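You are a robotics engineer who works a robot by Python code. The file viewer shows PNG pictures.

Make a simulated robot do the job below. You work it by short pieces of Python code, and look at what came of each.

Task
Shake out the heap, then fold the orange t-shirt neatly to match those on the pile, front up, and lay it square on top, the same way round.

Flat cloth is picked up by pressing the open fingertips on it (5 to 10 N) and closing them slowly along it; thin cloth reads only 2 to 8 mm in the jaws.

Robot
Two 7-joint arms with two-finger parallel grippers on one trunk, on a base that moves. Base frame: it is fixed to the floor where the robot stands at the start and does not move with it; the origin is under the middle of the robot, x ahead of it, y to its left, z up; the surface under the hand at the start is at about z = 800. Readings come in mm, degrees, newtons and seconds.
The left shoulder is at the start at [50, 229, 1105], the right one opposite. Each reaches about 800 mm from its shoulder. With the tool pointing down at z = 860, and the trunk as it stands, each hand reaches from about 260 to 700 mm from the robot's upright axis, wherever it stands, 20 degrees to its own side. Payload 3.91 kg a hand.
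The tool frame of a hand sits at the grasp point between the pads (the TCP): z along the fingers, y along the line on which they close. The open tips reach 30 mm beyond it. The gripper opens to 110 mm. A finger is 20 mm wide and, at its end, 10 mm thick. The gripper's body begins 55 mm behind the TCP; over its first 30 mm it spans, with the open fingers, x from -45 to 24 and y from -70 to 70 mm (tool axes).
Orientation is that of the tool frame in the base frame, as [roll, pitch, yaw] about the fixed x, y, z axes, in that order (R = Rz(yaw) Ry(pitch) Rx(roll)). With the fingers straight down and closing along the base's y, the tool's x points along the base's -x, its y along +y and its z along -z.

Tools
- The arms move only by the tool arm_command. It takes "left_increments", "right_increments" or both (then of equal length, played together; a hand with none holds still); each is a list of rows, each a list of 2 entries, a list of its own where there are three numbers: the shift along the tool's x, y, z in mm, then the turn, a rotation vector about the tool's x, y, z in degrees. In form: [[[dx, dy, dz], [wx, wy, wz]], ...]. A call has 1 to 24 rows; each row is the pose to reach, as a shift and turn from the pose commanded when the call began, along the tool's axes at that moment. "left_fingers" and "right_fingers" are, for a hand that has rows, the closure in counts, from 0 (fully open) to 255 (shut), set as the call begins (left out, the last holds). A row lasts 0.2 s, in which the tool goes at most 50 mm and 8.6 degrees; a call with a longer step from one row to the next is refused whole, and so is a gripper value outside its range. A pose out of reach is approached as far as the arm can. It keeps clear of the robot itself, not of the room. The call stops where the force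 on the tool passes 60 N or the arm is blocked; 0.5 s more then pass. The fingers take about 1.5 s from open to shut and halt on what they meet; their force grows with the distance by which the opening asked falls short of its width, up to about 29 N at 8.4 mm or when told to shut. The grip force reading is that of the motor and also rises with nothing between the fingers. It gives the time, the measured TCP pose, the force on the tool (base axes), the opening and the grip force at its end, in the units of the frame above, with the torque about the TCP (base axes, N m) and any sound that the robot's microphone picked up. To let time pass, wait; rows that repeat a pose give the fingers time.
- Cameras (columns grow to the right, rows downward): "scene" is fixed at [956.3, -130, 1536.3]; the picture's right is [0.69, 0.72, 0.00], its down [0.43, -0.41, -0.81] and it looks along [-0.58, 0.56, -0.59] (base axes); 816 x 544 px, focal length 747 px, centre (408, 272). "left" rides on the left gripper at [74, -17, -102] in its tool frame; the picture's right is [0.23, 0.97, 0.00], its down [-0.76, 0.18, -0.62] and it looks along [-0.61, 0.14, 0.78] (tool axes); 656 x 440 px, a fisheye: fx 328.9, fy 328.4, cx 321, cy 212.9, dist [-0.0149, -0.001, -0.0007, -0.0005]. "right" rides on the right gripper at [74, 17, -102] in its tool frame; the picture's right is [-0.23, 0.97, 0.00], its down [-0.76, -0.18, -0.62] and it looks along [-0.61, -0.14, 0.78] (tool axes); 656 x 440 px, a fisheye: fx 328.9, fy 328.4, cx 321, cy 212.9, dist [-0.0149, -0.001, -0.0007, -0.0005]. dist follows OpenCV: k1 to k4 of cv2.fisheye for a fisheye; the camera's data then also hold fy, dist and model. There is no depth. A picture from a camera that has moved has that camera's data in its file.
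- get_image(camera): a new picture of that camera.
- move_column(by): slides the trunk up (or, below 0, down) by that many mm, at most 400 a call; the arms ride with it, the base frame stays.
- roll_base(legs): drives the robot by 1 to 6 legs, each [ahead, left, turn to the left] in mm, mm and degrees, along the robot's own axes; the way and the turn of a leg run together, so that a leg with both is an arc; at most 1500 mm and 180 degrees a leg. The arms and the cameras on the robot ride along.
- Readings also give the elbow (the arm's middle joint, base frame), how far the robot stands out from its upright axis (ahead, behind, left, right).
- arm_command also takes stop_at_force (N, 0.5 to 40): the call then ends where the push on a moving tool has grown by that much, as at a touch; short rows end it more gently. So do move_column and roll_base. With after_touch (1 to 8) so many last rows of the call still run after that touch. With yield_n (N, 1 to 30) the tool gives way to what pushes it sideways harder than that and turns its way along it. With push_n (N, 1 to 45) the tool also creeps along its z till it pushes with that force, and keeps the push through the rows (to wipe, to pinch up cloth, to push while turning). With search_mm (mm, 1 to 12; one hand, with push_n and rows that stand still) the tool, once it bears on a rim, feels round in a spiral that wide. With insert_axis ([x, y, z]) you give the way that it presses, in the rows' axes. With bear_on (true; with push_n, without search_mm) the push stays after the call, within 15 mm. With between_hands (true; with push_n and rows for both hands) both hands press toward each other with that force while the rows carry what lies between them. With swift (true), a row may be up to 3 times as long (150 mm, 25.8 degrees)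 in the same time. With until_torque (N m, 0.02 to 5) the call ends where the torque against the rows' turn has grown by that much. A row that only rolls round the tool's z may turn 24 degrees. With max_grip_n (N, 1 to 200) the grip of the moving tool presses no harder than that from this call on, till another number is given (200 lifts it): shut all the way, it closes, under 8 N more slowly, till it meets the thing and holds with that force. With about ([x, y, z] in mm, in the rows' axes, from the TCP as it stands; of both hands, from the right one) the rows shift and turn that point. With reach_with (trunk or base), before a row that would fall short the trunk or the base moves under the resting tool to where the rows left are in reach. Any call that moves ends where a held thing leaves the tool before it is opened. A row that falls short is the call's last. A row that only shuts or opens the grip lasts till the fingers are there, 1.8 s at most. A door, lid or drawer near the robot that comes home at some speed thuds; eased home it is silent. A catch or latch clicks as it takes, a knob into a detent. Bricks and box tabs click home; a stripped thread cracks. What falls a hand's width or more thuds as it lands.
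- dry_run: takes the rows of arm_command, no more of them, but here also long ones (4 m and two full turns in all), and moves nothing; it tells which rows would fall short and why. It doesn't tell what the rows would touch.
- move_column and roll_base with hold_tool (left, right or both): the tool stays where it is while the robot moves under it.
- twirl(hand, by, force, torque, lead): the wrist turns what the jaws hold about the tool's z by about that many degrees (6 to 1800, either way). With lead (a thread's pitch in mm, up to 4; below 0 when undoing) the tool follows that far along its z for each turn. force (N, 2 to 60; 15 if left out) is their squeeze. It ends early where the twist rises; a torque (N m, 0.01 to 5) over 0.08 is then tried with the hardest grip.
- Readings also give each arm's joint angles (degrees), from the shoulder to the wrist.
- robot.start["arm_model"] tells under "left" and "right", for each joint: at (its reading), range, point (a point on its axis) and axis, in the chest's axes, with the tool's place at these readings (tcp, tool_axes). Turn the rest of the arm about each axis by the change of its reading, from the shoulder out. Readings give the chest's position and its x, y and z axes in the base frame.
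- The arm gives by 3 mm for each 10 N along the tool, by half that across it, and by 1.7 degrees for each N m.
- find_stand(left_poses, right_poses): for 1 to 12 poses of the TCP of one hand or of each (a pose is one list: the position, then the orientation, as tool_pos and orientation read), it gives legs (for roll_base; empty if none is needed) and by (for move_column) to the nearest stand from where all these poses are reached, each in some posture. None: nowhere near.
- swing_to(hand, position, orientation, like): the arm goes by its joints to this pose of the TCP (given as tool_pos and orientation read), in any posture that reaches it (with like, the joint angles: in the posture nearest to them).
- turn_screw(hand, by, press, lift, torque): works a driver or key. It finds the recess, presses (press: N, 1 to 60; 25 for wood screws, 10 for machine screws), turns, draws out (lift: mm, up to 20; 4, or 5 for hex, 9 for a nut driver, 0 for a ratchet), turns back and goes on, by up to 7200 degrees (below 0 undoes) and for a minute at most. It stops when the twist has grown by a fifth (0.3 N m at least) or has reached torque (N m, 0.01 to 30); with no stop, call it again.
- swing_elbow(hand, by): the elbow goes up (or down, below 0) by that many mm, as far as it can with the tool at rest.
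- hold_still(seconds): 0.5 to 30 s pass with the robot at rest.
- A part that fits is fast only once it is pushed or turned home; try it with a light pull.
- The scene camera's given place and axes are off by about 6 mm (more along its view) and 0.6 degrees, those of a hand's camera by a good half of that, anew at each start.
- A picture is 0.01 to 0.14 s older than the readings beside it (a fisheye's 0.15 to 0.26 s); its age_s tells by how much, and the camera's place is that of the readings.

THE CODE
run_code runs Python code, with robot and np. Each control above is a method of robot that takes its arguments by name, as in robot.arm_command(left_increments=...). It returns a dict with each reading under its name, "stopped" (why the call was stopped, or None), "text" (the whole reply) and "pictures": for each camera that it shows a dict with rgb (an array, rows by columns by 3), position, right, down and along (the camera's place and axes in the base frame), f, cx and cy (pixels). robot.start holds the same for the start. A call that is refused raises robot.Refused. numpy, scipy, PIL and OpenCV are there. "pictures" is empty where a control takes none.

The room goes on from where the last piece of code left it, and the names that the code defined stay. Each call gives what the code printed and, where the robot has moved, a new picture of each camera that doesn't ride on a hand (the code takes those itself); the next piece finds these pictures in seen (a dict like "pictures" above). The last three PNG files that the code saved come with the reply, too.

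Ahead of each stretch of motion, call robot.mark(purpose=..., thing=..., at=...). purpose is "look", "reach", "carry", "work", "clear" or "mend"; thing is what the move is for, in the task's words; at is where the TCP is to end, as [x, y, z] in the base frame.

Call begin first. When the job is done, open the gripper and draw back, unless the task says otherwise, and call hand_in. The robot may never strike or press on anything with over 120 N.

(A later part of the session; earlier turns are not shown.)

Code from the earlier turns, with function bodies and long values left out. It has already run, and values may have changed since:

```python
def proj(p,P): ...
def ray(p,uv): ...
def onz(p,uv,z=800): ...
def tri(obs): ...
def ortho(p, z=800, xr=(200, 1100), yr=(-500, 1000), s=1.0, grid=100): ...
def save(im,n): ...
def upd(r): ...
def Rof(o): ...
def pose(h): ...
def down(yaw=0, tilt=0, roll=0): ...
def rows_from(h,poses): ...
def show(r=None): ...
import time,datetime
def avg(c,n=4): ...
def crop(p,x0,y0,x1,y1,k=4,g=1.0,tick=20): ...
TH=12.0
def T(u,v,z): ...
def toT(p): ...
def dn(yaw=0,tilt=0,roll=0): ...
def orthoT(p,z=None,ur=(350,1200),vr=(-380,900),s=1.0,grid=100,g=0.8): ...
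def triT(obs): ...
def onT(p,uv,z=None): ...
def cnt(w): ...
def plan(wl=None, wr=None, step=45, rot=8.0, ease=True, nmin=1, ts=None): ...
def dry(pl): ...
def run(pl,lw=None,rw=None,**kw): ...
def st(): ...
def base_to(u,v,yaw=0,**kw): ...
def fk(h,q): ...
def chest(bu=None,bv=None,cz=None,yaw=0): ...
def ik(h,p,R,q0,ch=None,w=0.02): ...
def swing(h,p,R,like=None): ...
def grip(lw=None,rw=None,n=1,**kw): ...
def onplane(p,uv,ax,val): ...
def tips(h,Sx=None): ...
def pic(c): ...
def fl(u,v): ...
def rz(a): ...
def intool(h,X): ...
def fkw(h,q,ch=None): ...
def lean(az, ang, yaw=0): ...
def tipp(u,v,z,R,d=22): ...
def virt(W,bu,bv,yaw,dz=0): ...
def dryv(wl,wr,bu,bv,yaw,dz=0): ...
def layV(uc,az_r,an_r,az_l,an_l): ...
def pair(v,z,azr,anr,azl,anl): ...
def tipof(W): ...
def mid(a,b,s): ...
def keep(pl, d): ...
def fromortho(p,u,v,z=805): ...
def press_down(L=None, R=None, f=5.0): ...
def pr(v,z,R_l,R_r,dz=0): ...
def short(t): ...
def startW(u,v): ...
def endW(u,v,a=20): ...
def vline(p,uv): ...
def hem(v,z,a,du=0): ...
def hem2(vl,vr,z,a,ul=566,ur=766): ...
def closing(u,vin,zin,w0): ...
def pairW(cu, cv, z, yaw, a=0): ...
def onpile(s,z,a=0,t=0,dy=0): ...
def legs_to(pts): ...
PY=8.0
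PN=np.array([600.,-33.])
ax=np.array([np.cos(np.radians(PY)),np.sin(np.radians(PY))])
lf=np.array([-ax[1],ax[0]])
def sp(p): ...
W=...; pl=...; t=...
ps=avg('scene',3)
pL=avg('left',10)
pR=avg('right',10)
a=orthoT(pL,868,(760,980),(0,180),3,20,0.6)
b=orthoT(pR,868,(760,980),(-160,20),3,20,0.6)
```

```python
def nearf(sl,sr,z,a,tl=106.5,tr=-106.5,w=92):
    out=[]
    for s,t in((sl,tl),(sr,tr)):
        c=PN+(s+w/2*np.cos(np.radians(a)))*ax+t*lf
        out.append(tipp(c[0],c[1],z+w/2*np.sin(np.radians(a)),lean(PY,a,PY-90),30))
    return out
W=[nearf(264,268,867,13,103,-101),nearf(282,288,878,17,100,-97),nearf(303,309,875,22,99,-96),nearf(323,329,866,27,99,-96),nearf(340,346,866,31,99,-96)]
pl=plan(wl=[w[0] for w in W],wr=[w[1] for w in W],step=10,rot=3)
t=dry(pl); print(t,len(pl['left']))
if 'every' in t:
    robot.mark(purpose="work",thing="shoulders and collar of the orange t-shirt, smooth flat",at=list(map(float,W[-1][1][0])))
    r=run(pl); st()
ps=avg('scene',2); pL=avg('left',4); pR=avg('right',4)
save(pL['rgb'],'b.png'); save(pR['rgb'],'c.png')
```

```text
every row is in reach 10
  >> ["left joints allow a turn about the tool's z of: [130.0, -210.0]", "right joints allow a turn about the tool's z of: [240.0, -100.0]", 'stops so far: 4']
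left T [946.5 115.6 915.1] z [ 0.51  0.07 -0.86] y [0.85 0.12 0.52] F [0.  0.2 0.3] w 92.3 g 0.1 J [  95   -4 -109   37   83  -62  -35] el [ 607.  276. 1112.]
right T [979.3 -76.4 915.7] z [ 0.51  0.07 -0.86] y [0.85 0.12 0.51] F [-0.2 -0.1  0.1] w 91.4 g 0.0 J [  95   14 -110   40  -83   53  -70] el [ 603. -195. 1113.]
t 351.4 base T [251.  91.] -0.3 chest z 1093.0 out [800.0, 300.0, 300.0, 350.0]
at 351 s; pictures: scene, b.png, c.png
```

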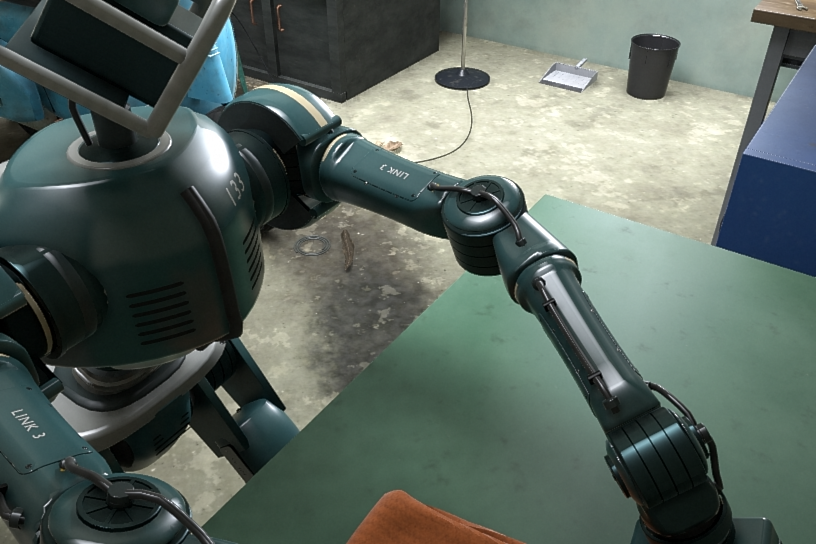

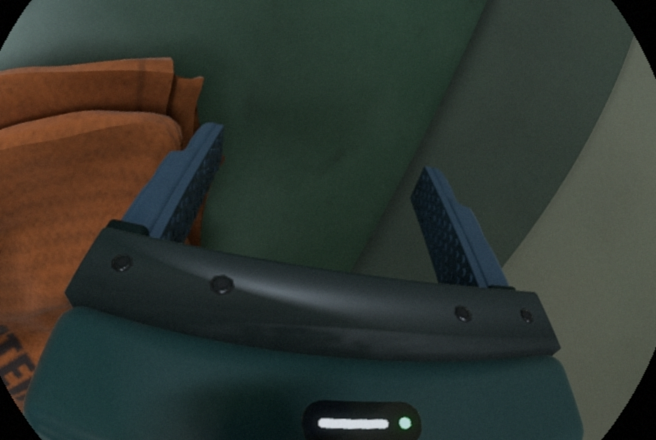

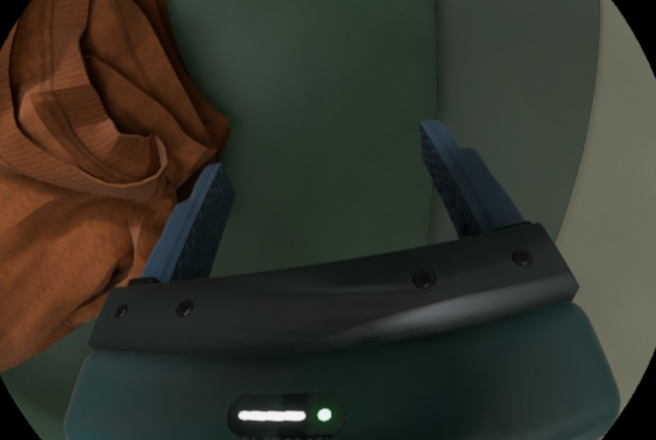

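```python
W=[nearf(345,350,900,30,102,-96),nearf(270,270,965,15,108,-90),onpile(215,1005,4,15,0)]
pl=plan(wl=[w[0] for w in W],wr=[w[1] for w in W],step=30,rot=6)
t=dry(pl); print(t,len(pl['left']))
if 'every' in t:
    robot.mark(purpose="clear",thing="folded orange t-shirt",at=list(map(float,W[-1][1][0])))
    r=run(pl); st()
ps=avg('scene',2); pL=avg('left',8); pR=avg('right',8)
save(crop(pL,120,20,520,300,2.5,0.7) if False else pL['rgb'],'b.png'); save(pR['rgb'],'c.png')
save(orthoT(pL,862,(540,1000),(-240,220),2,50,0.6),'a.png')
```

```text
every row is in reach 9
  >> ["left joints allow a turn about the tool's z of: [140.0, -220.0]", "right joints allow a turn about the tool's z of: [240.0, -110.0]", 'stops so far: 4']
left T [ 794.   116.9 1035.4] z [ 0.07  0.01 -1.  ] y [0.99 0.14 0.07] F [-0.   0.4  0. ] w 92.3 g 0.1 J [110   9 -98  64 106 -93 -28] el [ 591.  347. 1194.]
right T [ 822.5  -94.1 1034.2] z [ 0.08  0.01 -1.  ] y [0.99 0.14 0.08] F [-0.2  0.4  0.1] w 91.4 g 0.0 J [ 115   27 -109   68  -69   88  -61] el [ 560. -263. 1205.]
t 353.6 base T [251.  91.] -0.3 chest z 1090.9 out [640.0, 300.0, 330.0, 420.0]
at 354 s; pictures: scene, b.png, c.png, a.png
```

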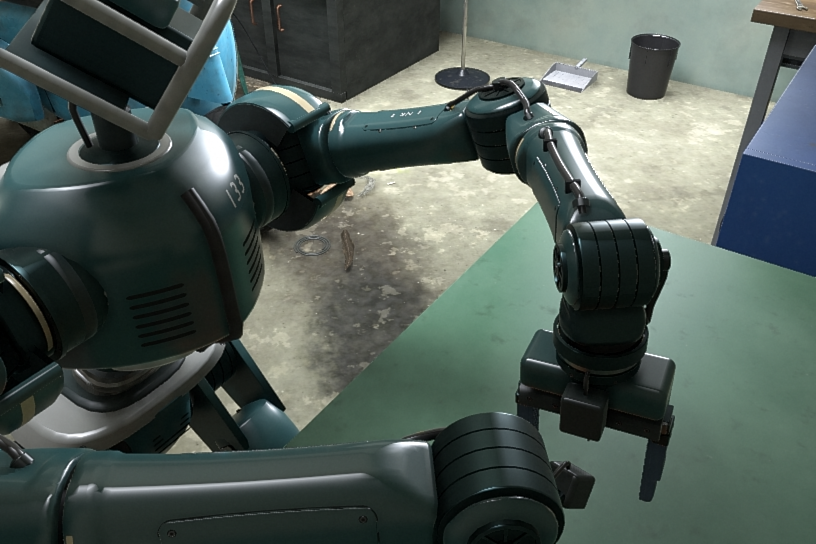

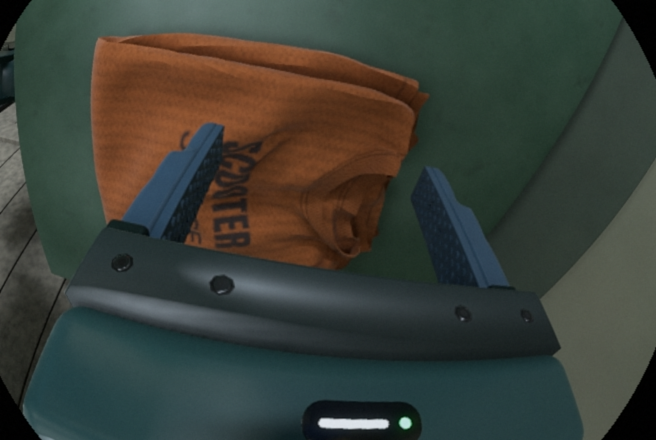

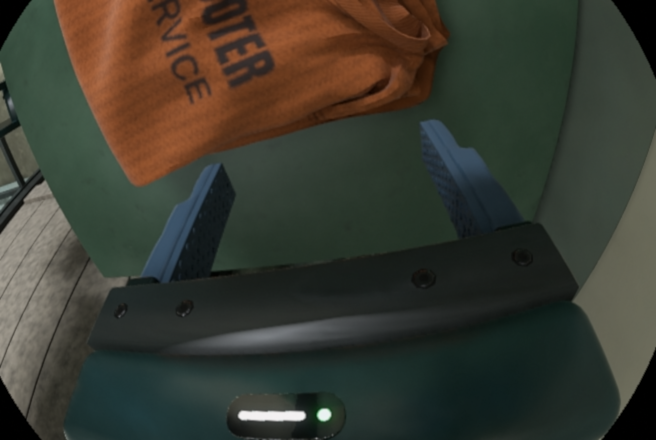

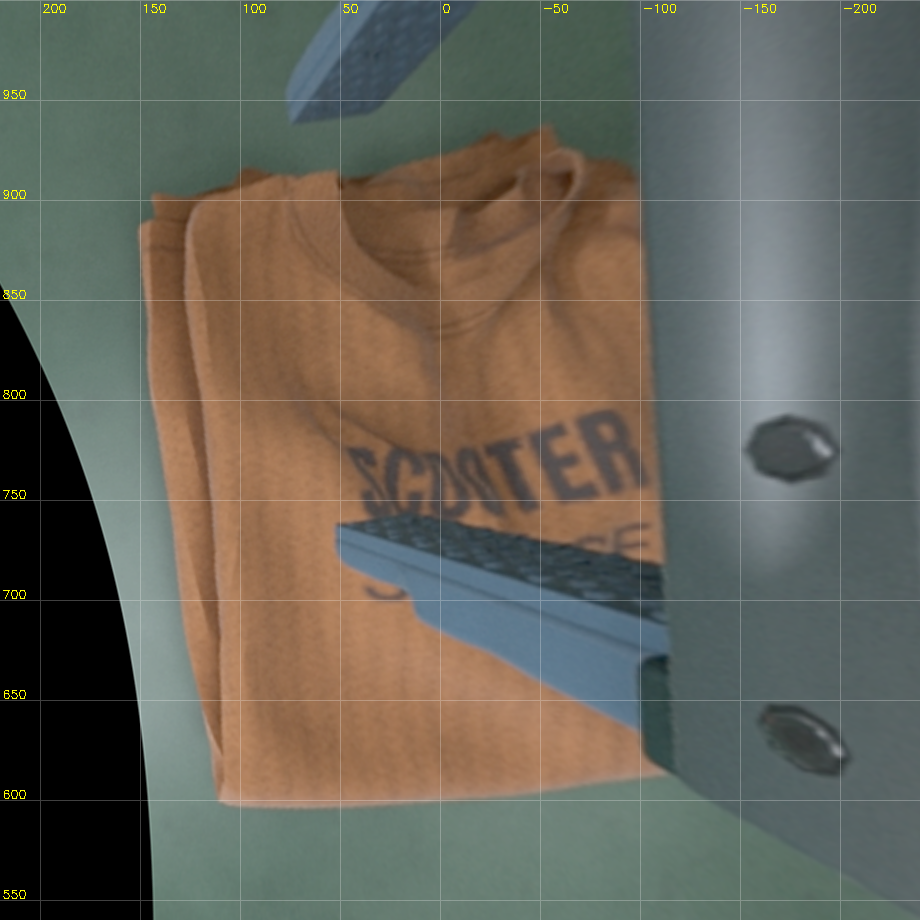

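```python
save(crop(pL,230,60,450,280,4.5,0.6),'a.png')
save(crop(pR,250,0,470,150,4.5,0.6),'b.png')
save(orthoT(pR,862,(540,1000),(-240,100),2,50,0.6),'c.png')
```

```text
at 354 s; pictures: a.png, b.png, c.png
```

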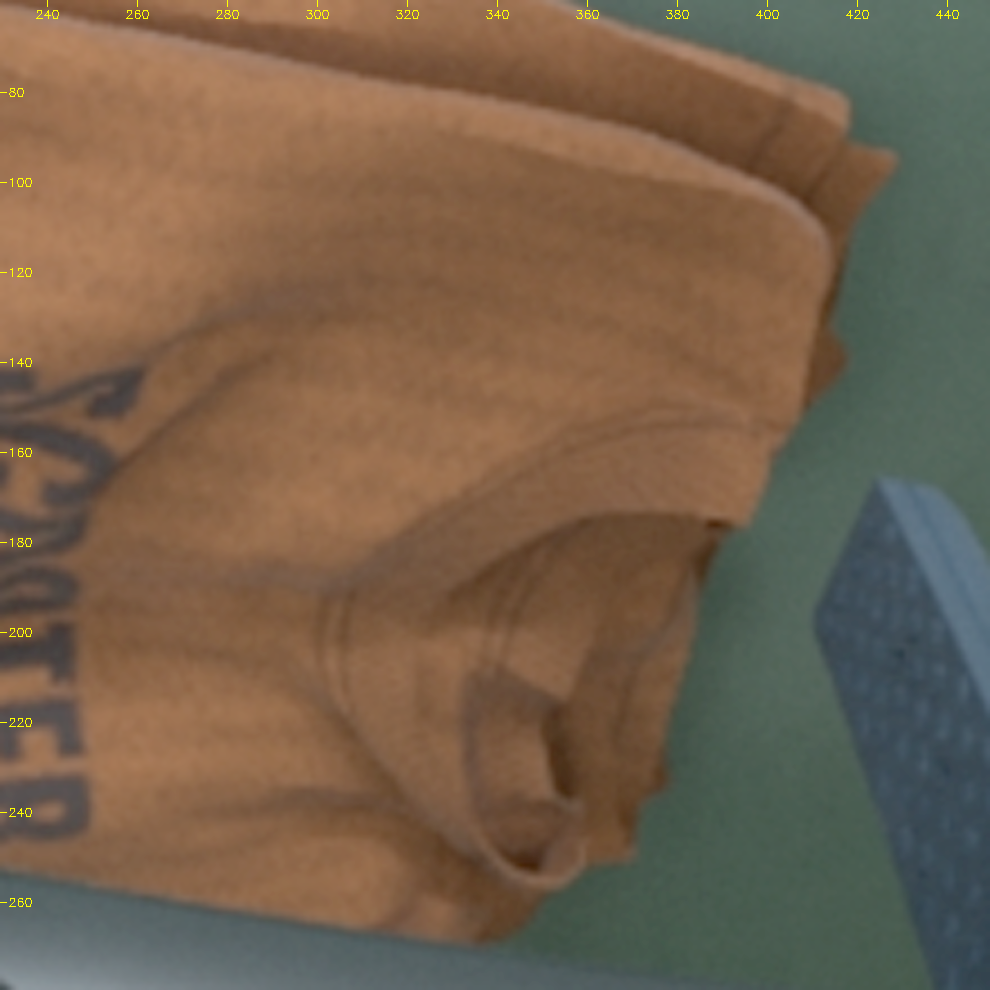

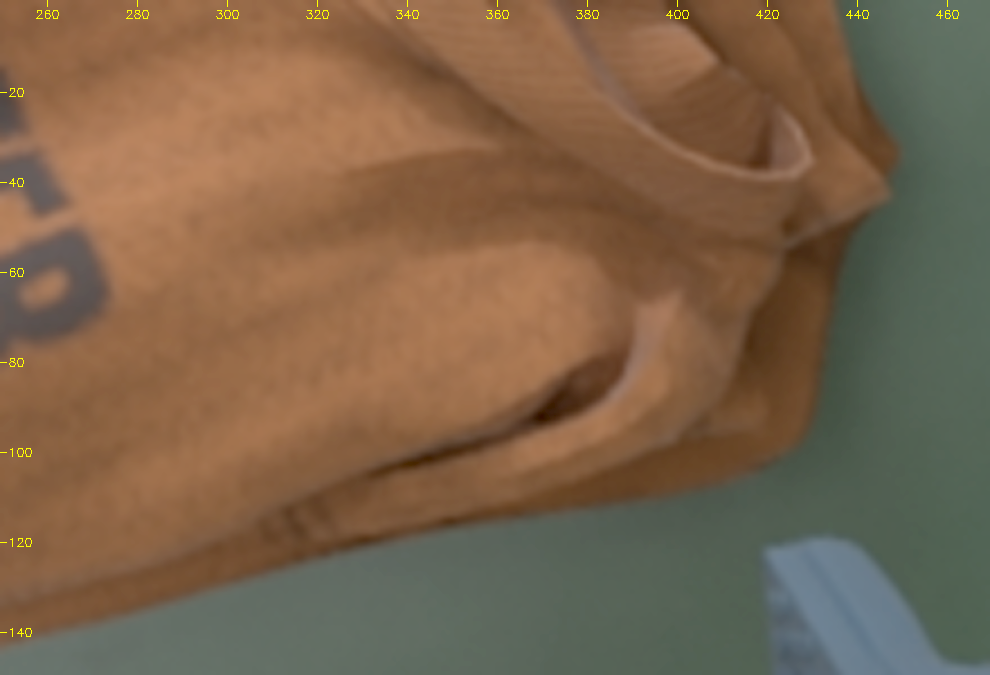

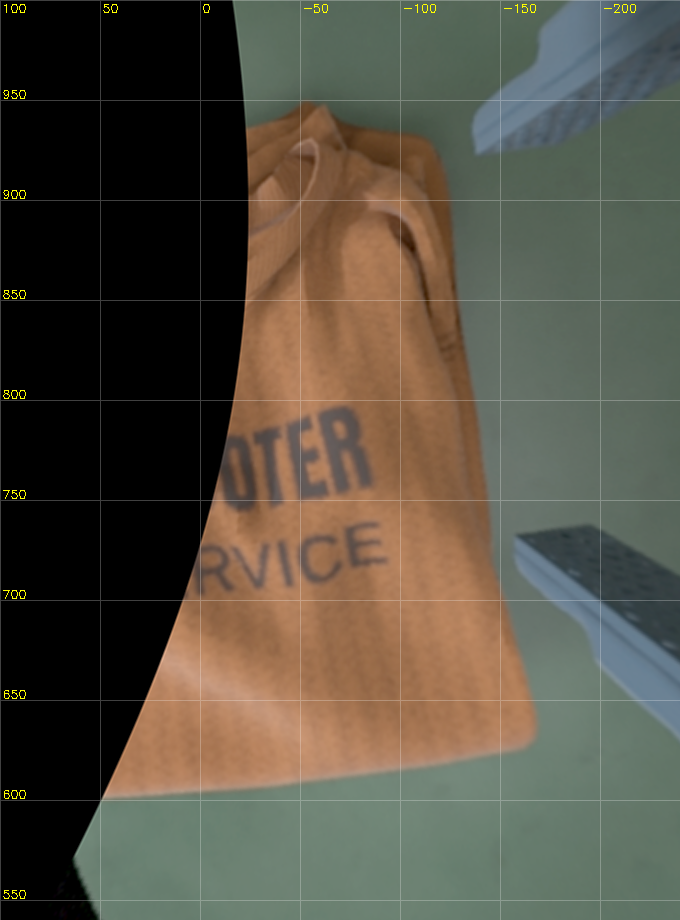

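```python
import cv2
from scipy import ndimage as ndi
pL1=avg('left',16); pR1=avg('right',16)
print(toT(np.array(pL1['position'])),toT(np.array(pR1['position'])))
```

```text
[ 760.54817751  186.75416913 1134.8       ] [ 820.26219631  -19.05857575 1136.1       ]
at 354 s; pictures: none, as the robot has not moved
```

```python
def warpT(p,z,us,vs):
    U,V=np.meshgrid(us,vs,indexing='ij')
    c,s=np.cos(np.radians(TH)),np.sin(np.radians(TH))
    P=np.stack([c*U-s*V,s*U+c*V,np.zeros_like(U)+z],-1)
    uv=proj(p,P).astype(np.float32)
    img=p['rgb'].astype(np.float32)
    w=cv2.remap(img,uv[...,0],uv[...,1],cv2.INTER_CUBIC,borderValue=0)
    m=(w[...,0]>w[...,2]*1.02)&(w[...,0]>w[...,1]*0.98)&(w.sum(-1)>30)
    return w,m
def sweep(pa,pb,zs=np.arange(830,905,1.5),win=9):
    us=np.arange(980,560,-1.0); vs=np.arange(180,-200,-1.0); sc=[]
    for z in zs:
        a,ma=warpT(pa,z,us,vs); b,mb=warpT(pb,z,us,vs)
        A=np.log(a[...,0].clip(1)+a[...,1].clip(1)); B=np.log(b[...,0].clip(1)+b[...,1].clip(1))
        A=ndi.gaussian_filter(A,1.0)-ndi.gaussian_filter(A,5); B=ndi.gaussian_filter(B,1.0)-ndi.gaussian_filter(B,5)
        m=ndi.binary_erosion(ma&mb,iterations=3).astype(float); A*=m;B*=m
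        g=lambda x: ndi.gaussian_filter(x,win)
        n=g(A*B)/np.sqrt(g(A*A)*g(B*B)+1e-9); n[m==0]=-1; sc.append(n)
    sc=np.array(sc); return us,vs,zs[sc.argmax(0)],sc.max(0)
us,vs,Z,Q=sweep(pL1,pR1)
print('      ',' '.join('%4d'%v for v in vs[::20]))
for i in range(0,len(us),15):
    print('%4d  '%us[i],' '.join(('%4d'%Z[i,j] if Q[i,j]>0.45 else '   .') for j in range(0,len(vs),20)))
```

```text
180  160  140  120  100   80   60   40   20    0  -20  -40  -60  -80 -100 -120 -140 -160 -180
 980      .    .    .    .    .    .    .    .    .    .    .    .    .    .    .    .    .    .    .
 965      .    .    .    .    .    .    .    .    .    .    .    .    .    .    .    .    .    .    .
 950      .    .    .    .    .    .    .    .    .    .    .    .    .    .    .    .    .    .    .
 935      .    .    .    .    .    .    .    .    .    .    .    .    .    .    .    .    .    .    .
 920      .    .    .    .    .    .    .    .    .    .    .    .    .    .    .    .    .    .    .
 905      .    .    .    .    .    .    .    .    .    .    .    .    .    .    .    .    .    .    .
 890      .    .    .    .    .    .    .    .    .    .    .    .    .    .    .    .    .    .    .
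 875      .    .    .    .    .    .    .    .    .    .    .    .    .  860  861  839    .    .    .
 860      .    .    .    .    .    .    .    .    .    .    .    .    .  858  861    .    .    .    .
 845      .    .    .    .    .    .    .    .    .    .    .    .  861  860  863    .    .    .    .
 830      .    .    .    .    .    .    .    .    .    .    .    .  863  864  864    .    .    .    .
 815      .    .    .    .    .    .    .    .    .    .    .    .    .    .  857    .    .    .    .
 800      .    .    .    .    .    .    .    .    .    .    .    .    .    .    .  840    .    .    .
 785      .    .    .    .    .    .    .    .    .    .    .    .    .  878    .  840    .    .    .
 770      .    .    .    .    .    .    .    .    .    .    .    .    .  879  863  843  830    .    .
 755      .    .    .    .    .    .    .    .    .    .    .  842  843    .    .    .    .    .    .
 740      .    .    .    .    .    .    .    .    .    .    .  843  845    .    .    .    .    .    .
 725      .    .    .    .    .    .    .    .    .    .    .    .    .    .    .  852  834    .    .
 710      .    .    .    .    .    .    .    .    .    .    .    .    .    .    .    .    .    .    .
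 695      .    .    .    .    .    .    .    .    .    .    .    .    .    .    .    .    .    .    .
 680      .    .    .    .    .    .    .    .    .  888    .    .    .    .    .    .    .    .    .
 665      .    .    .    .    .    .    .    .    .    .  888    .    .    .    .    .    .    .    .
 650      .    .    .    .    .    .    .    .    .    .  869  881  881    .    .    .    .    .    .
 635      .    .    .    .    .    .    .    .    .    .  867    .    .  879    .    .    .    .    .
 620      .    .    .    .    .    .    .    .    .  849  851  834    .    .  864    .    .    .    .
 605      .    .    .    .    .    .    .    .    .  831  833  834  836  839  840  842    .    .    .
 590      .    .    .    .    .    .    .  843  834  833  834  833  833  830    .    .    .    .    .
 575      .    .    .    .    .    .    .    .    .    .    .    .    .    .    .    .    .    .    .
at 354 s; pictures: none, as the robot has not moved
```

```python
W=[onpile(125,985,2,10,0)]
pl=plan(wl=[w[0] for w in W],wr=[w[1] for w in W],step=25,rot=6)
t=dry(pl); print(t,len(pl['left']))
if 'every' in t:
    robot.mark(purpose="reach",thing="folded orange t-shirt, to pat it flat",at=list(map(float,W[-1][1][0])))
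    r=run(pl); st()
pL2=avg('left',16); pR2=avg('right',16)
save(pL2['rgb'],'b.png'); save(pR2['rgb'],'c.png')
usl,vsl,ZL,QL=sweep(pL1,pL2,win=8); _,_,ZR,QR=sweep(pR1,pR2,win=8)
Z=np.where(QL>QR,ZL,ZR); Q=np.maximum(QL,QR)
print('      ',' '.join('%4d'%v for v in vs[20::20]))
for i in range(30,len(us)-15,15):
    print('%4d  '%us[i],' '.join(('%4d'%Z[i,j] if Q[i,j]>0.6 else '   .') for j in range(20,len(vs),20)))
im=cv2.applyColorMap(np.clip((Z-835)*4,0,255).astype(np.uint8),cv2.COLORMAP_JET)[...,::-1].copy(); im[Q<0.55]=0
save(cv2.resize(im,None,fx=2,fy=2,interpolation=cv2.INTER_NEAREST),'a.png')
```

```text
every row is in reach 5
  >> ["left joints allow a turn about the tool's z of: [160.0, -210.0]", "right joints allow a turn about the tool's z of: [230.0, -120.0]", 'stops so far: 4']
left T [ 706.8  100.1 1014.1] z [ 0.03  0.   -1.  ] y [0.99 0.14 0.03] F [-0.   0.4  0. ] w 92.3 g 0.1 J [111  15 -97  87 108 -89 -11] el [ 585.  378. 1198.]
right T [ 736.2 -111.2 1014.8] z [ 0.03  0.   -1.  ] y [0.99 0.14 0.03] F [ 0.1  0.1 -0.1] w 91.4 g 0.0 J [ 119   40 -110   94  -70   87  -49] el [ 520. -326. 1205.]
t 355.1 base T [251.  91.] -0.3 chest z 1092.3 out [550.0, 300.0, 350.0, 480.0]
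        160  140  120  100   80   60   40   20    0  -20  -40  -60  -80 -100 -120 -140 -160 -180
 950      .    .    .    .    .    .    .    .    .    .    .  851    .    .    .    .    .    .
 935      .    .    .    .    .    .    .    .    .    .    .  869    .    .    .    .    .    .
 920      .    .    .    .    .    .  842    .    .    .    .  864  863  863    .    .    .    .
 905      .  851  848  863  870  873  849    .    .    .  851  872  866  866  863    .    .    .
 890      .  851  858  864  890  854    .    .    .    .  863  867  864  866  869    .    .    .
 875      .  851  863  858  857  852    .    .    .    .  864  866  864  867  872    .    .    .
 860      .  861  863  855  854    .    .    .    .  860  863  872  863  870  875    .    .    .
 845      .  875  873  855  852    .    .    .    .  864  860  852  864  872  864    .    .    .
 830      .  848  830  830  854    .    .  858  854  869  858  854  870  872  861    .    .    .
 815      .  849  831  834  855  851    .  858  854  851  855  858  876  873  873    .    .    .
 800      .  852  852  861  860  860  861  861  855  852  864  873  878  875  875  849    .    .
 785      .  866  873  867  869  866  864  863  857  852  855  867  879  878  873  854    .    .
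 770      .  879  899  869  872  867  864  864  858  852  852  870  882  881  875  855    .    .
 755      .  893  903  869  869  870  869  867  864  860  855  875  881  882  878  866    .    .
 740      .    .  897  869  864  869    .    .    .  864  867  881  878  879  881  867    .    .
 725      .    .  884  870  863  867    .    .    .    .    .  879  876  876  879  870    .    .
 710      .    .  885  869  863  872  872    .    .    .    .  879  875  875  878  879    .    .
 695      .    .  830  869  863  863  873    .    .    .    .  879  873  873  875  879  837    .
 680      .    .  879  870  861  860  869    .  899    .    .  879  875  873  873  879    .    .
 665      .    .  881  870  861  858    .    .    .    .    .  881  876  875  876  879  861    .
 650      .    .  879  869  861  860    .    .    .    .    .  879  878  876  876  878  872    .
 635      .    .    .  864  864  861    .    .    .    .    .  863  857  875  872  870  863  830
 620      .    .    .  852  867  867  870    .    .    .    .  860  861  863  857  851  843  830
 605      .    .    .  863  867  867  864  866    .    .  852  845  837    .    .    .    .    .
 590      .    .    .  840    .    .    .    .    .    .    .    .    .    .    .    .    .    .
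at 355 s; pictures: scene, b.png, c.png, a.png
```

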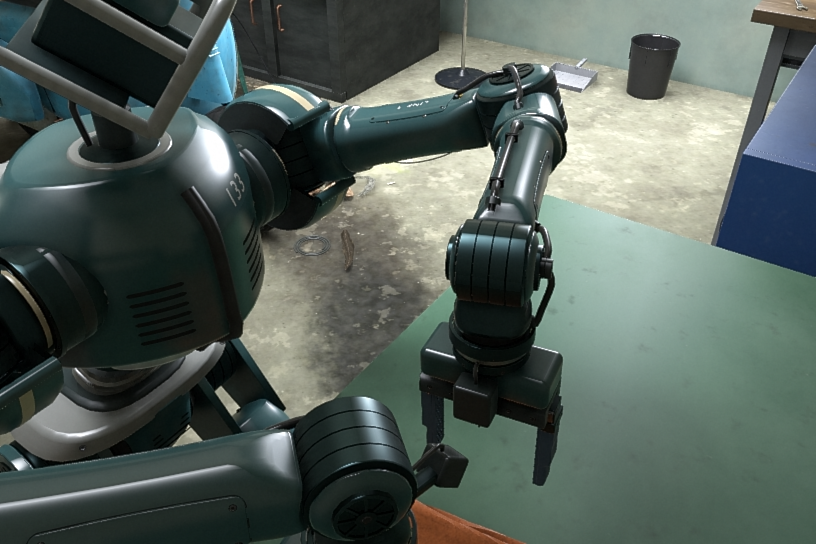

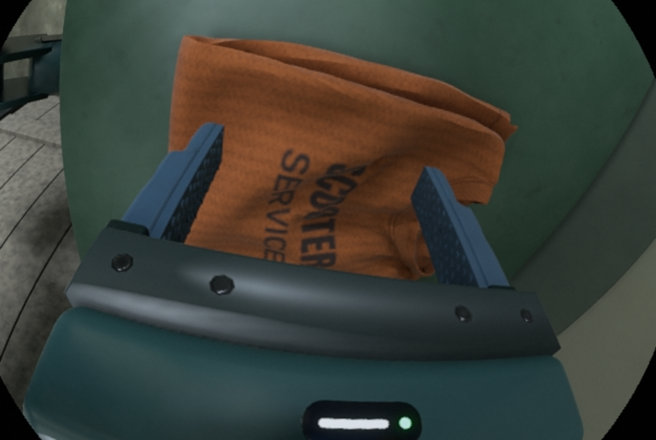

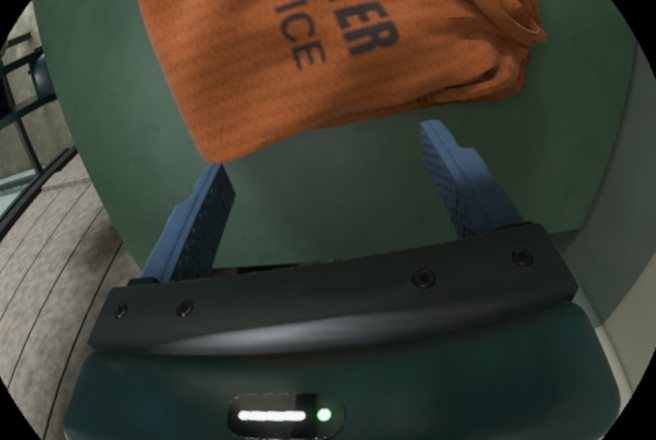

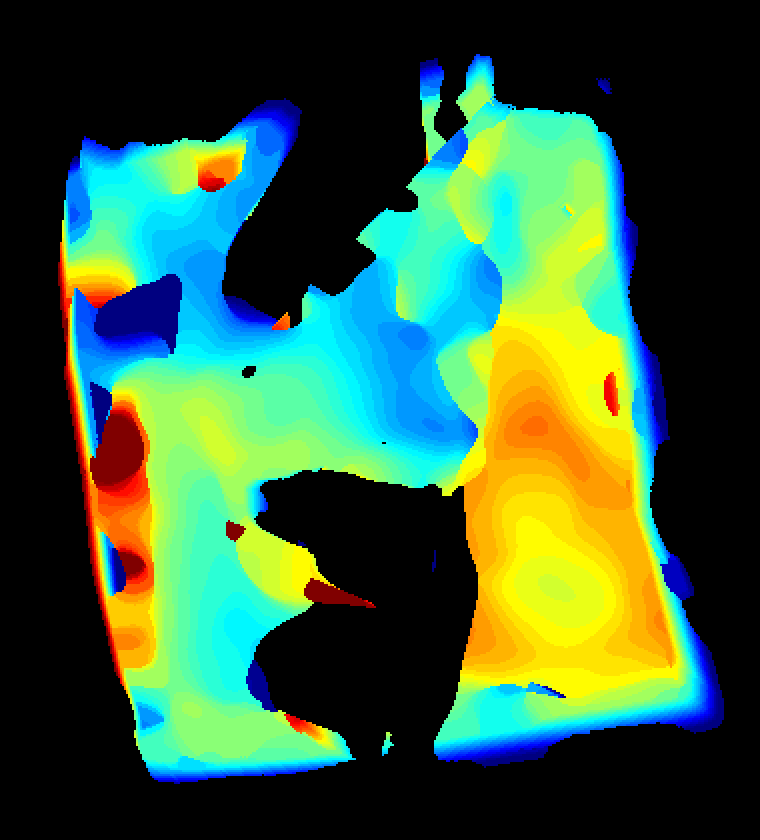

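```python
def pat(sl,tl,sr,tr,z):
    R=dn(PY-90); a=PN+sl*ax+tl*lf; b=PN+sr*ax+tr*lf
    return tipp(a[0],a[1],z,R,30),tipp(b[0],b[1],z,R,30)
W=[pat(122,88,122,-82,920),pat(122,88,122,-82,885),pat(122,88,122,-82,866)]
pl=plan(wl=[w[0] for w in W],wr=[w[1] for w in W],step=22,rot=6)
t=dry(pl); print(t,len(pl['left']))
if 'every' in t:
    robot.mark(purpose="work",thing="folded orange t-shirt, pat it flat",at=list(map(float,pat(122,88,122,-82,848)[1][0])))
    r=run(pl); st()
    W=[pat(122,88,122,-82,846)]
    r=run(plan(wl=[w[0] for w in W],wr=[w[1] for w in W],step=5,ease=False),stop_at_force=5); st()
    pa=pic('left'); pb=pic('right'); save(np.hstack([pa['rgb'],pb['rgb']]),'a.png')
    W=[pat(122,88,122,-82,900),onpile(125,985,2,10,0)]
    robot.mark(purpose="clear",thing="folded orange t-shirt",at=list(map(float,W[-1][1][0])))
    r=run(plan(wl=[w[0] for w in W],wr=[w[1] for w in W],step=28)); st()
pL3=avg('left',16); pR3=avg('right',16)
save(np.hstack([pL2['rgb'],pL3['rgb']]),'b.png'); save(np.hstack([pR2['rgb'],pR3['rgb']]),'c.png')
```

```text
every row is in reach 7
  >> ["left joints allow a turn about the tool's z of: [160.0, -200.0]", "right joints allow a turn about the tool's z of: [220.0, -120.0]", 'stops so far: 4']
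left T [708.   70.4 896.7] z [-0. -0. -1.] y [ 0.99  0.14 -0.  ] F [-0.3  0.1  0. ] w 92.3 g 0.1 J [  99    9 -103   85  101  -80   -8] el [ 605.  348. 1138.]
right T [732.  -96.9 895.6] z [ 0.01  0.   -1.  ] y [0.99 0.14 0.01] F [-0.1 -0.1  0.7] w 91.4 g 0.1 J [ 108   38 -115   97  -78   74  -44] el [ 543. -319. 1161.]
t 356.9 base T [251.  91.] -0.3 chest z 1091.4 out [540.0, 300.0, 320.0, 480.0]
  >> ["left joints allow a turn about the tool's z of: [160.0, -200.0]", "right joints allow a turn about the tool's z of: [220.0, -120.0]", 'stops so far: 4', "stopped in row 5 (right hand): the force on the tool changed by as much as was asked; the commanded pose now lies on the row's line, as far along as the tool got"]
STOPPED stopped in row 5 (right hand): the force on the tool changed by as much as was asked; the commanded pose now lies on the row's line, as far along as the tool got
left T [708.3  71.2 882.3] z [ 0. -0. -1.] y [0.99 0.14 0.  ] F [0.4 0.  0.5] w 92.2 g 0.0 J [  99    9 -105   85  100  -78   -8] el [ 606.  348. 1133.]
right T [732.5 -96.2 884.7] z [ 0. -0. -1.] y [0.99 0.14 0.  ] F [-0.6  0.1  2.9] w 91.4 g 0.1 J [ 106   38 -116   96  -79   74  -44] el [ 545. -317. 1155.]
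t 358.5 base T [251.  91.] -0.3 chest z 1091.5 out [540.0, 300.0, 320.0, 480.0]
  >> ["left joints allow a turn about the tool's z of: [160.0, -210.0]", "right joints allow a turn about the tool's z of: [230.0, -120.0]", 'stops so far: 4']
left T [ 706.5   98.6 1014.1] z [ 0.03  0.01 -1.  ] y [0.99 0.13 0.03] F [ 0.4  0.  -0.3] w 92.3 g 0.0 J [110  14 -95  86 107 -91 -11] el [ 588.  376. 1192.]
right T [ 737.2 -112.8 1012.5] z [ 0.02  0.   -1.  ] y [0.99 0.13 0.02] F [-0.   0.3  0. ] w 91.4 g 0.1 J [ 118   40 -110   93  -69   87  -49] el [ 520. -325. 1204.]
t 360.8 base T [251.  91.] -0.3 chest z 1091.2 out [550.0, 300.0, 350.0, 480.0]
at 361 s; pictures: scene, a.png, b.png, c.png
```

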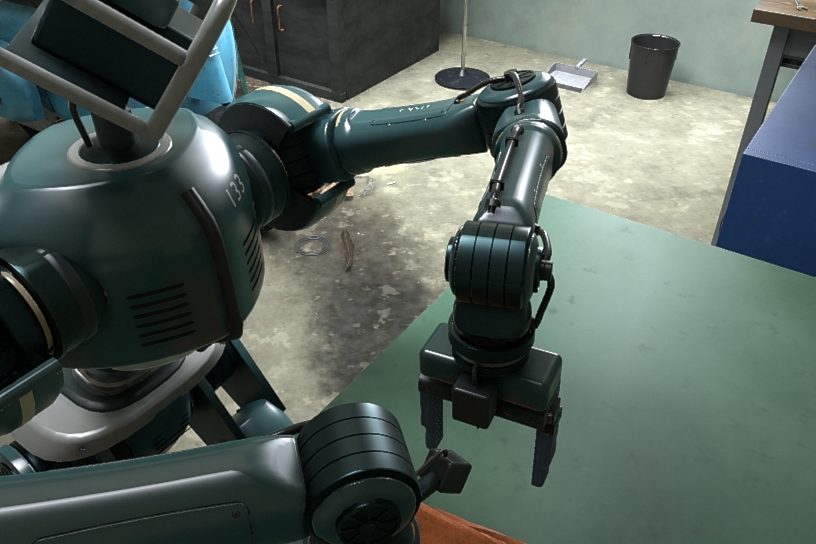

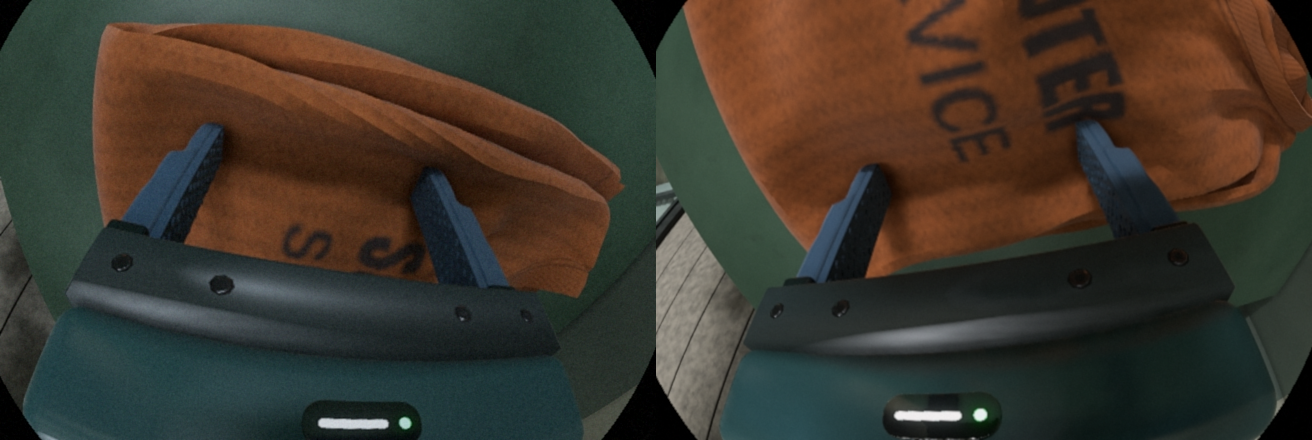

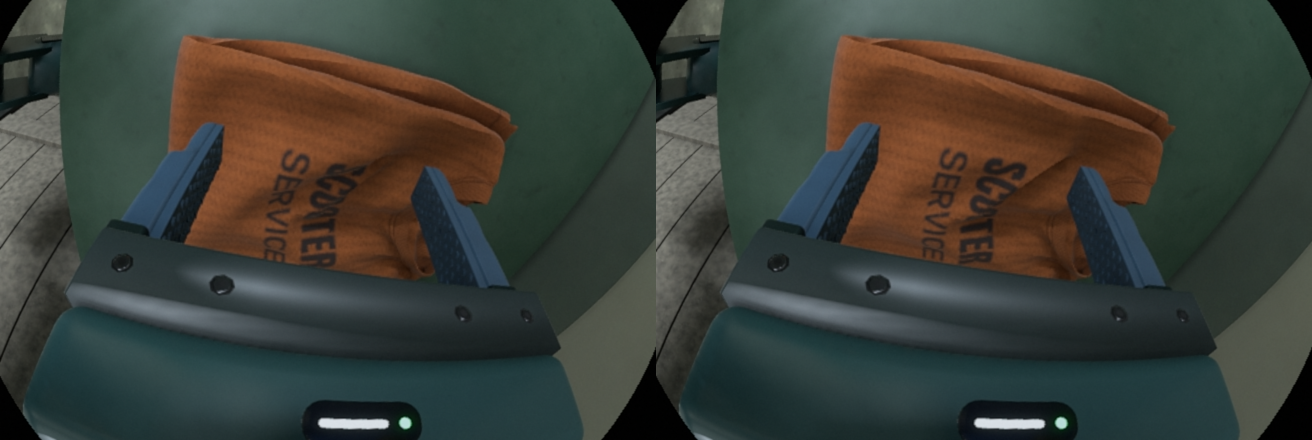

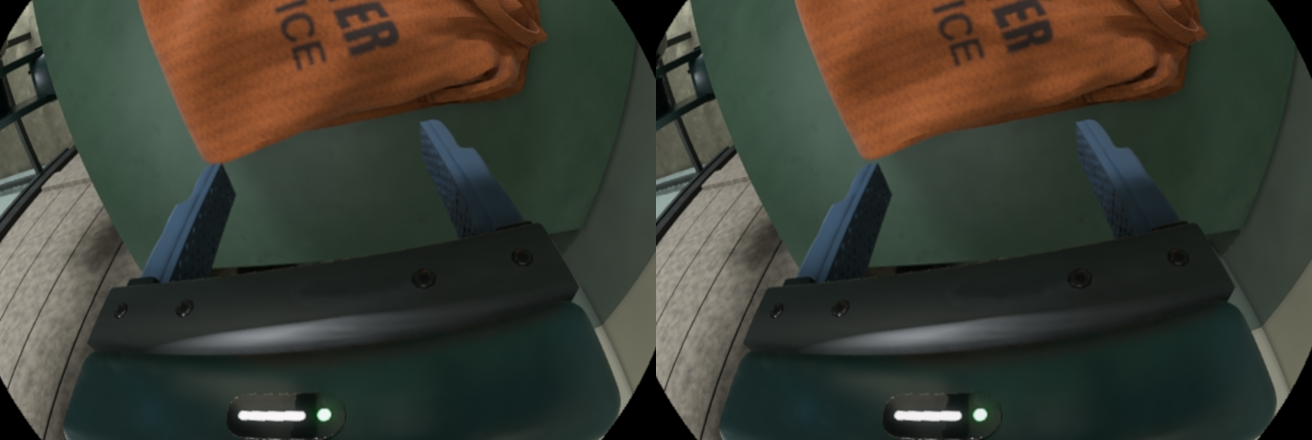

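```python
W=[onpile(95,1010,2,70,0),onpile(60,1025,2,165,0)]
pl=plan(wl=[w[0] for w in W],wr=[w[1] for w in W],step=32,rot=6)
t=dry(pl); print(t,len(pl['left']))
if 'every' in t:
    robot.mark(purpose="clear",thing="folded orange t-shirt",at=list(map(float,W[-1][1][0])))
    r=run(pl); st()
pL4=avg('left',16); pR4=avg('right',16); ps=avg('scene',3)
save(np.hstack([pL4['rgb'],pR4['rgb']]),'b.png')
o=np.array(orthoT(pL4,860,(540,1000),(-240,220),2,50,0.6)).copy()
pc=[(584,98),(616,-166),(937,-125),(901,143)]
cv2.polylines(o,[np.array([[(220-v)*2,(1000-u)*2] for u,v in pc],np.int32)],True,(0,255,255),1)
save(o,'a.png')
res=[sweep(a,b,win=8) for a,b in((pL3,pL4),(pR3,pR4),(pL3,pR4))]
Zs=np.array([x[2] for x in res]); Qs=np.array([x[3] for x in res]); k=Qs.argmax(0)
Z=np.take_along_axis(Zs,k[None],0)[0]; Q=Qs.max(0)
print('      ',' '.join('%4d'%v for v in vs[20::20]))
for i in range(30,len(us)-15,15):
    print('%4d  '%us[i],' '.join(('%4d'%Z[i,j] if Q[i,j]>0.55 else '   .') for j in range(20,len(vs),20)))
```

```text
every row is in reach 7
  >> ["left joints allow a turn about the tool's z of: [160.0, -210.0]", "right joints allow a turn about the tool's z of: [230.0, -150.0]", 'stops so far: 4']
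left T [ 620.  244. 1055.] z [ 0.03  0.01 -1.  ] y [0.99 0.13 0.03] F [0.  0.1 0. ] w 92.3 g 0.1 J [118  45 -92 116 114 -97 -10] el [ 508.  521. 1200.]
right T [ 649.8   33.4 1055.2] z [ 0.04  0.   -1.  ] y [0.99 0.14 0.04] F [ 0.2  0.1 -0.4] w 91.4 g 0.2 J [ 125   24 -103  102  -61   86  -25] el [ 539. -249. 1253.]
t 362.7 base T [251.  91.] -0.3 chest z 1091.1 out [460.0, 300.0, 490.0, 400.0]
        160  140  120  100   80   60   40   20    0  -20  -40  -60  -80 -100 -120 -140 -160 -180
 950      .    .    .    .    .    .    .    .    .    .    .  852    .    .    .    .    .    .
 935      .    .    .    .    .    .    .    .    .    .    .    .    .    .    .    .    .    .
 920      .    .    .    .    .    .    .    .    .    .    .  875    .    .    .    .    .    .
 905      .    .  846    .    .  875    .    .    .    .  839    .  863  870    .    .    .    .
 890      .    .    .    .    .  870    .    .    .    .    .    .  866  869    .    .    .    .
 875      .    .    .    .    .    .    .    .    .    .    .  872  857  867    .    .    .    .
 860      .    .    .    .  860    .    .    .  839    .  885  884  858  867    .    .    .    .
 845      .    .    .    .    .    .    .    .    .  879    .  857    .    .    .    .    .    .
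 830      .    .    .    .    .    .  830  860  842  870  857    .    .    .    .    .    .    .
 815      .    .    .    .    .  855  881  861  843  852  849    .    .    .    .    .    .    .
 800      .    .  851    .  857  857  861    .    .    .  851    .    .    .    .    .    .    .
 785      .    .  852  860  854  858  861  863    .    .    .    .    .    .    .    .    .    .
 770      .  893  851  861  854  860  860  861    .    .    .    .    .    .    .    .    .    .
 755      .  893  851  861  855  861  861  860    .    .    .    .  873  873  872    .    .    .
 740      .  903  851  861  857  860  861  860    .    .    .  876  872  872  873    .    .    .
 725      .    .  851  863  857  855  863  864    .    .  878  876  870  869  873  839    .    .
 710      .    .  849  849  855  854  863  866    .    .  878  876  869  866  893  836    .    .
 695      .    .  848  849  855  852  861  866    .    .    .    .  863  863  897  876    .    .
 680      .    .  848  849  855  851  855  872    .  875  875    .  863  860  897  878    .    .
 665      .    .  849  851  855  849  849    .    .    .    .  869  843  861  866  876  843    .
 650      .    .    .  851  855  851    .    .    .  842    .  870  869  866  870  876  843    .
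 635      .    .    .  851  858  855    .    .    .    .    .  870  870  869  870  872  863    .
 620      .    .    .  857  861  860  897    .    .    .    .  869  866  860    .    .    .    .
 605      .    .    .  857  861  861  872  866  846    .    .    .    .    .    .    .    .    .
 590      .    .    .  840  840  837  834    .    .    .    .    .    .    .    .    .    .    .
at 363 s; pictures: scene, b.png, a.png
```

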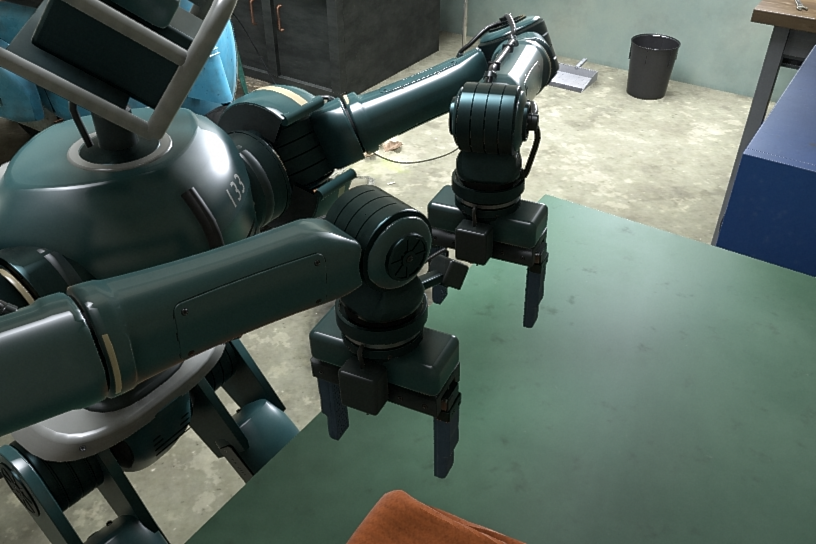

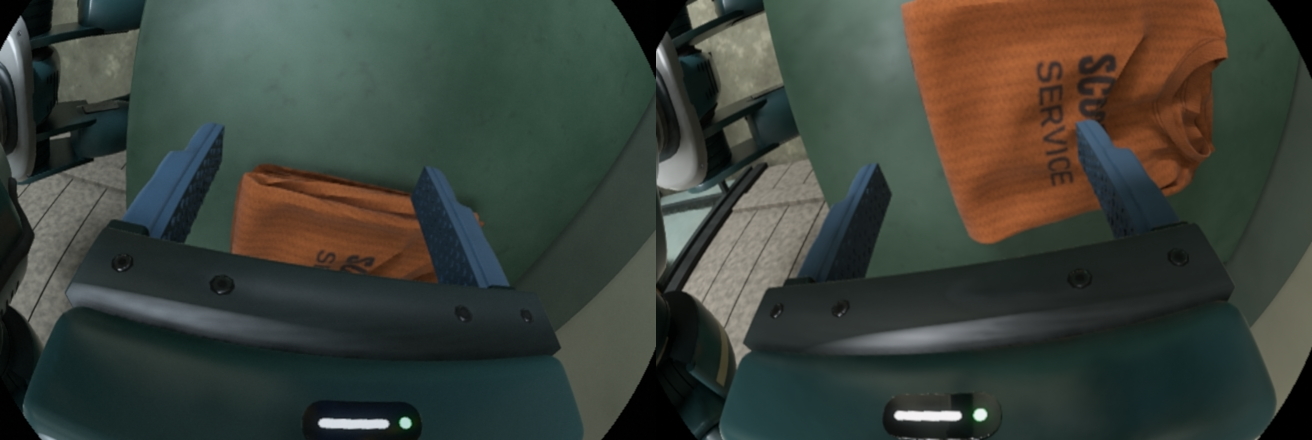

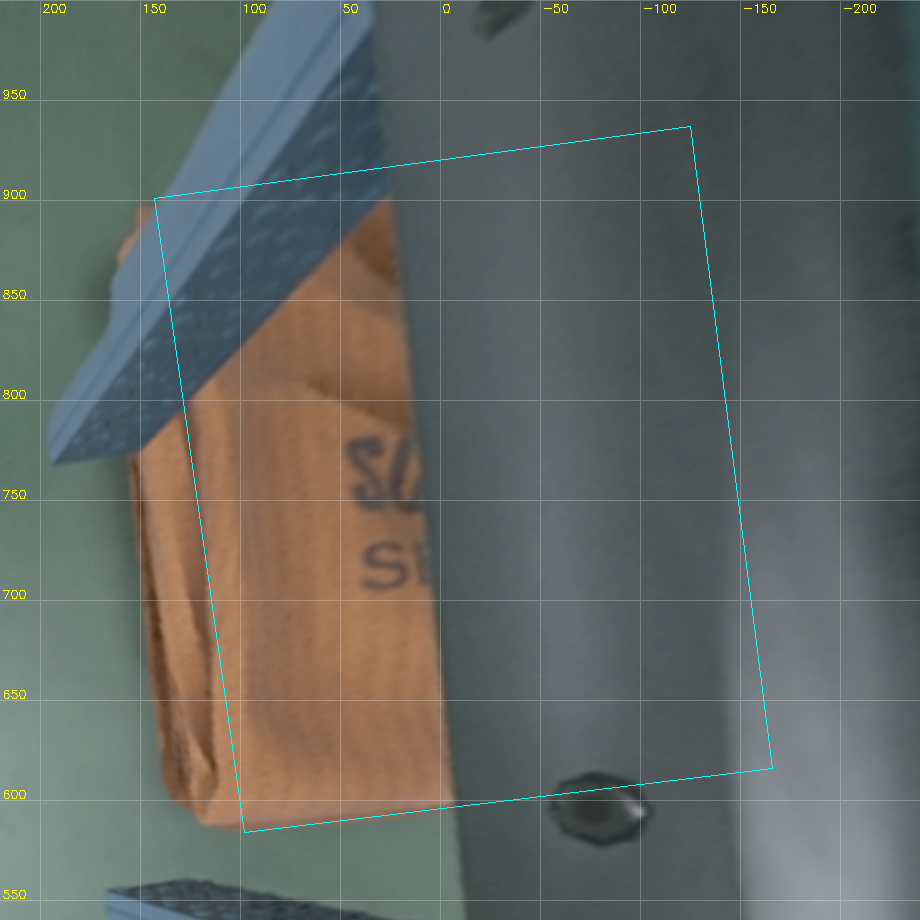

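```python
o=np.array(orthoT(pR4,864,(540,1000),(-240,220),2,50,0.6)).copy()
cv2.polylines(o,[np.array([[(220-v)*2,(1000-u)*2] for u,v in pc],np.int32)],True,(0,255,255),1)
save(o,'a.png')
save(crop(pL4,215,140,500,290,3.5,0.6),'b.png')
save(crop(pR4,230,0,600,260,2.6,0.6),'c.png')
print(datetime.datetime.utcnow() if hasattr(datetime,'datetime') else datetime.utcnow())
```

```text
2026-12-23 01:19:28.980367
at 363 s; pictures: a.png, b.png, c.png
```

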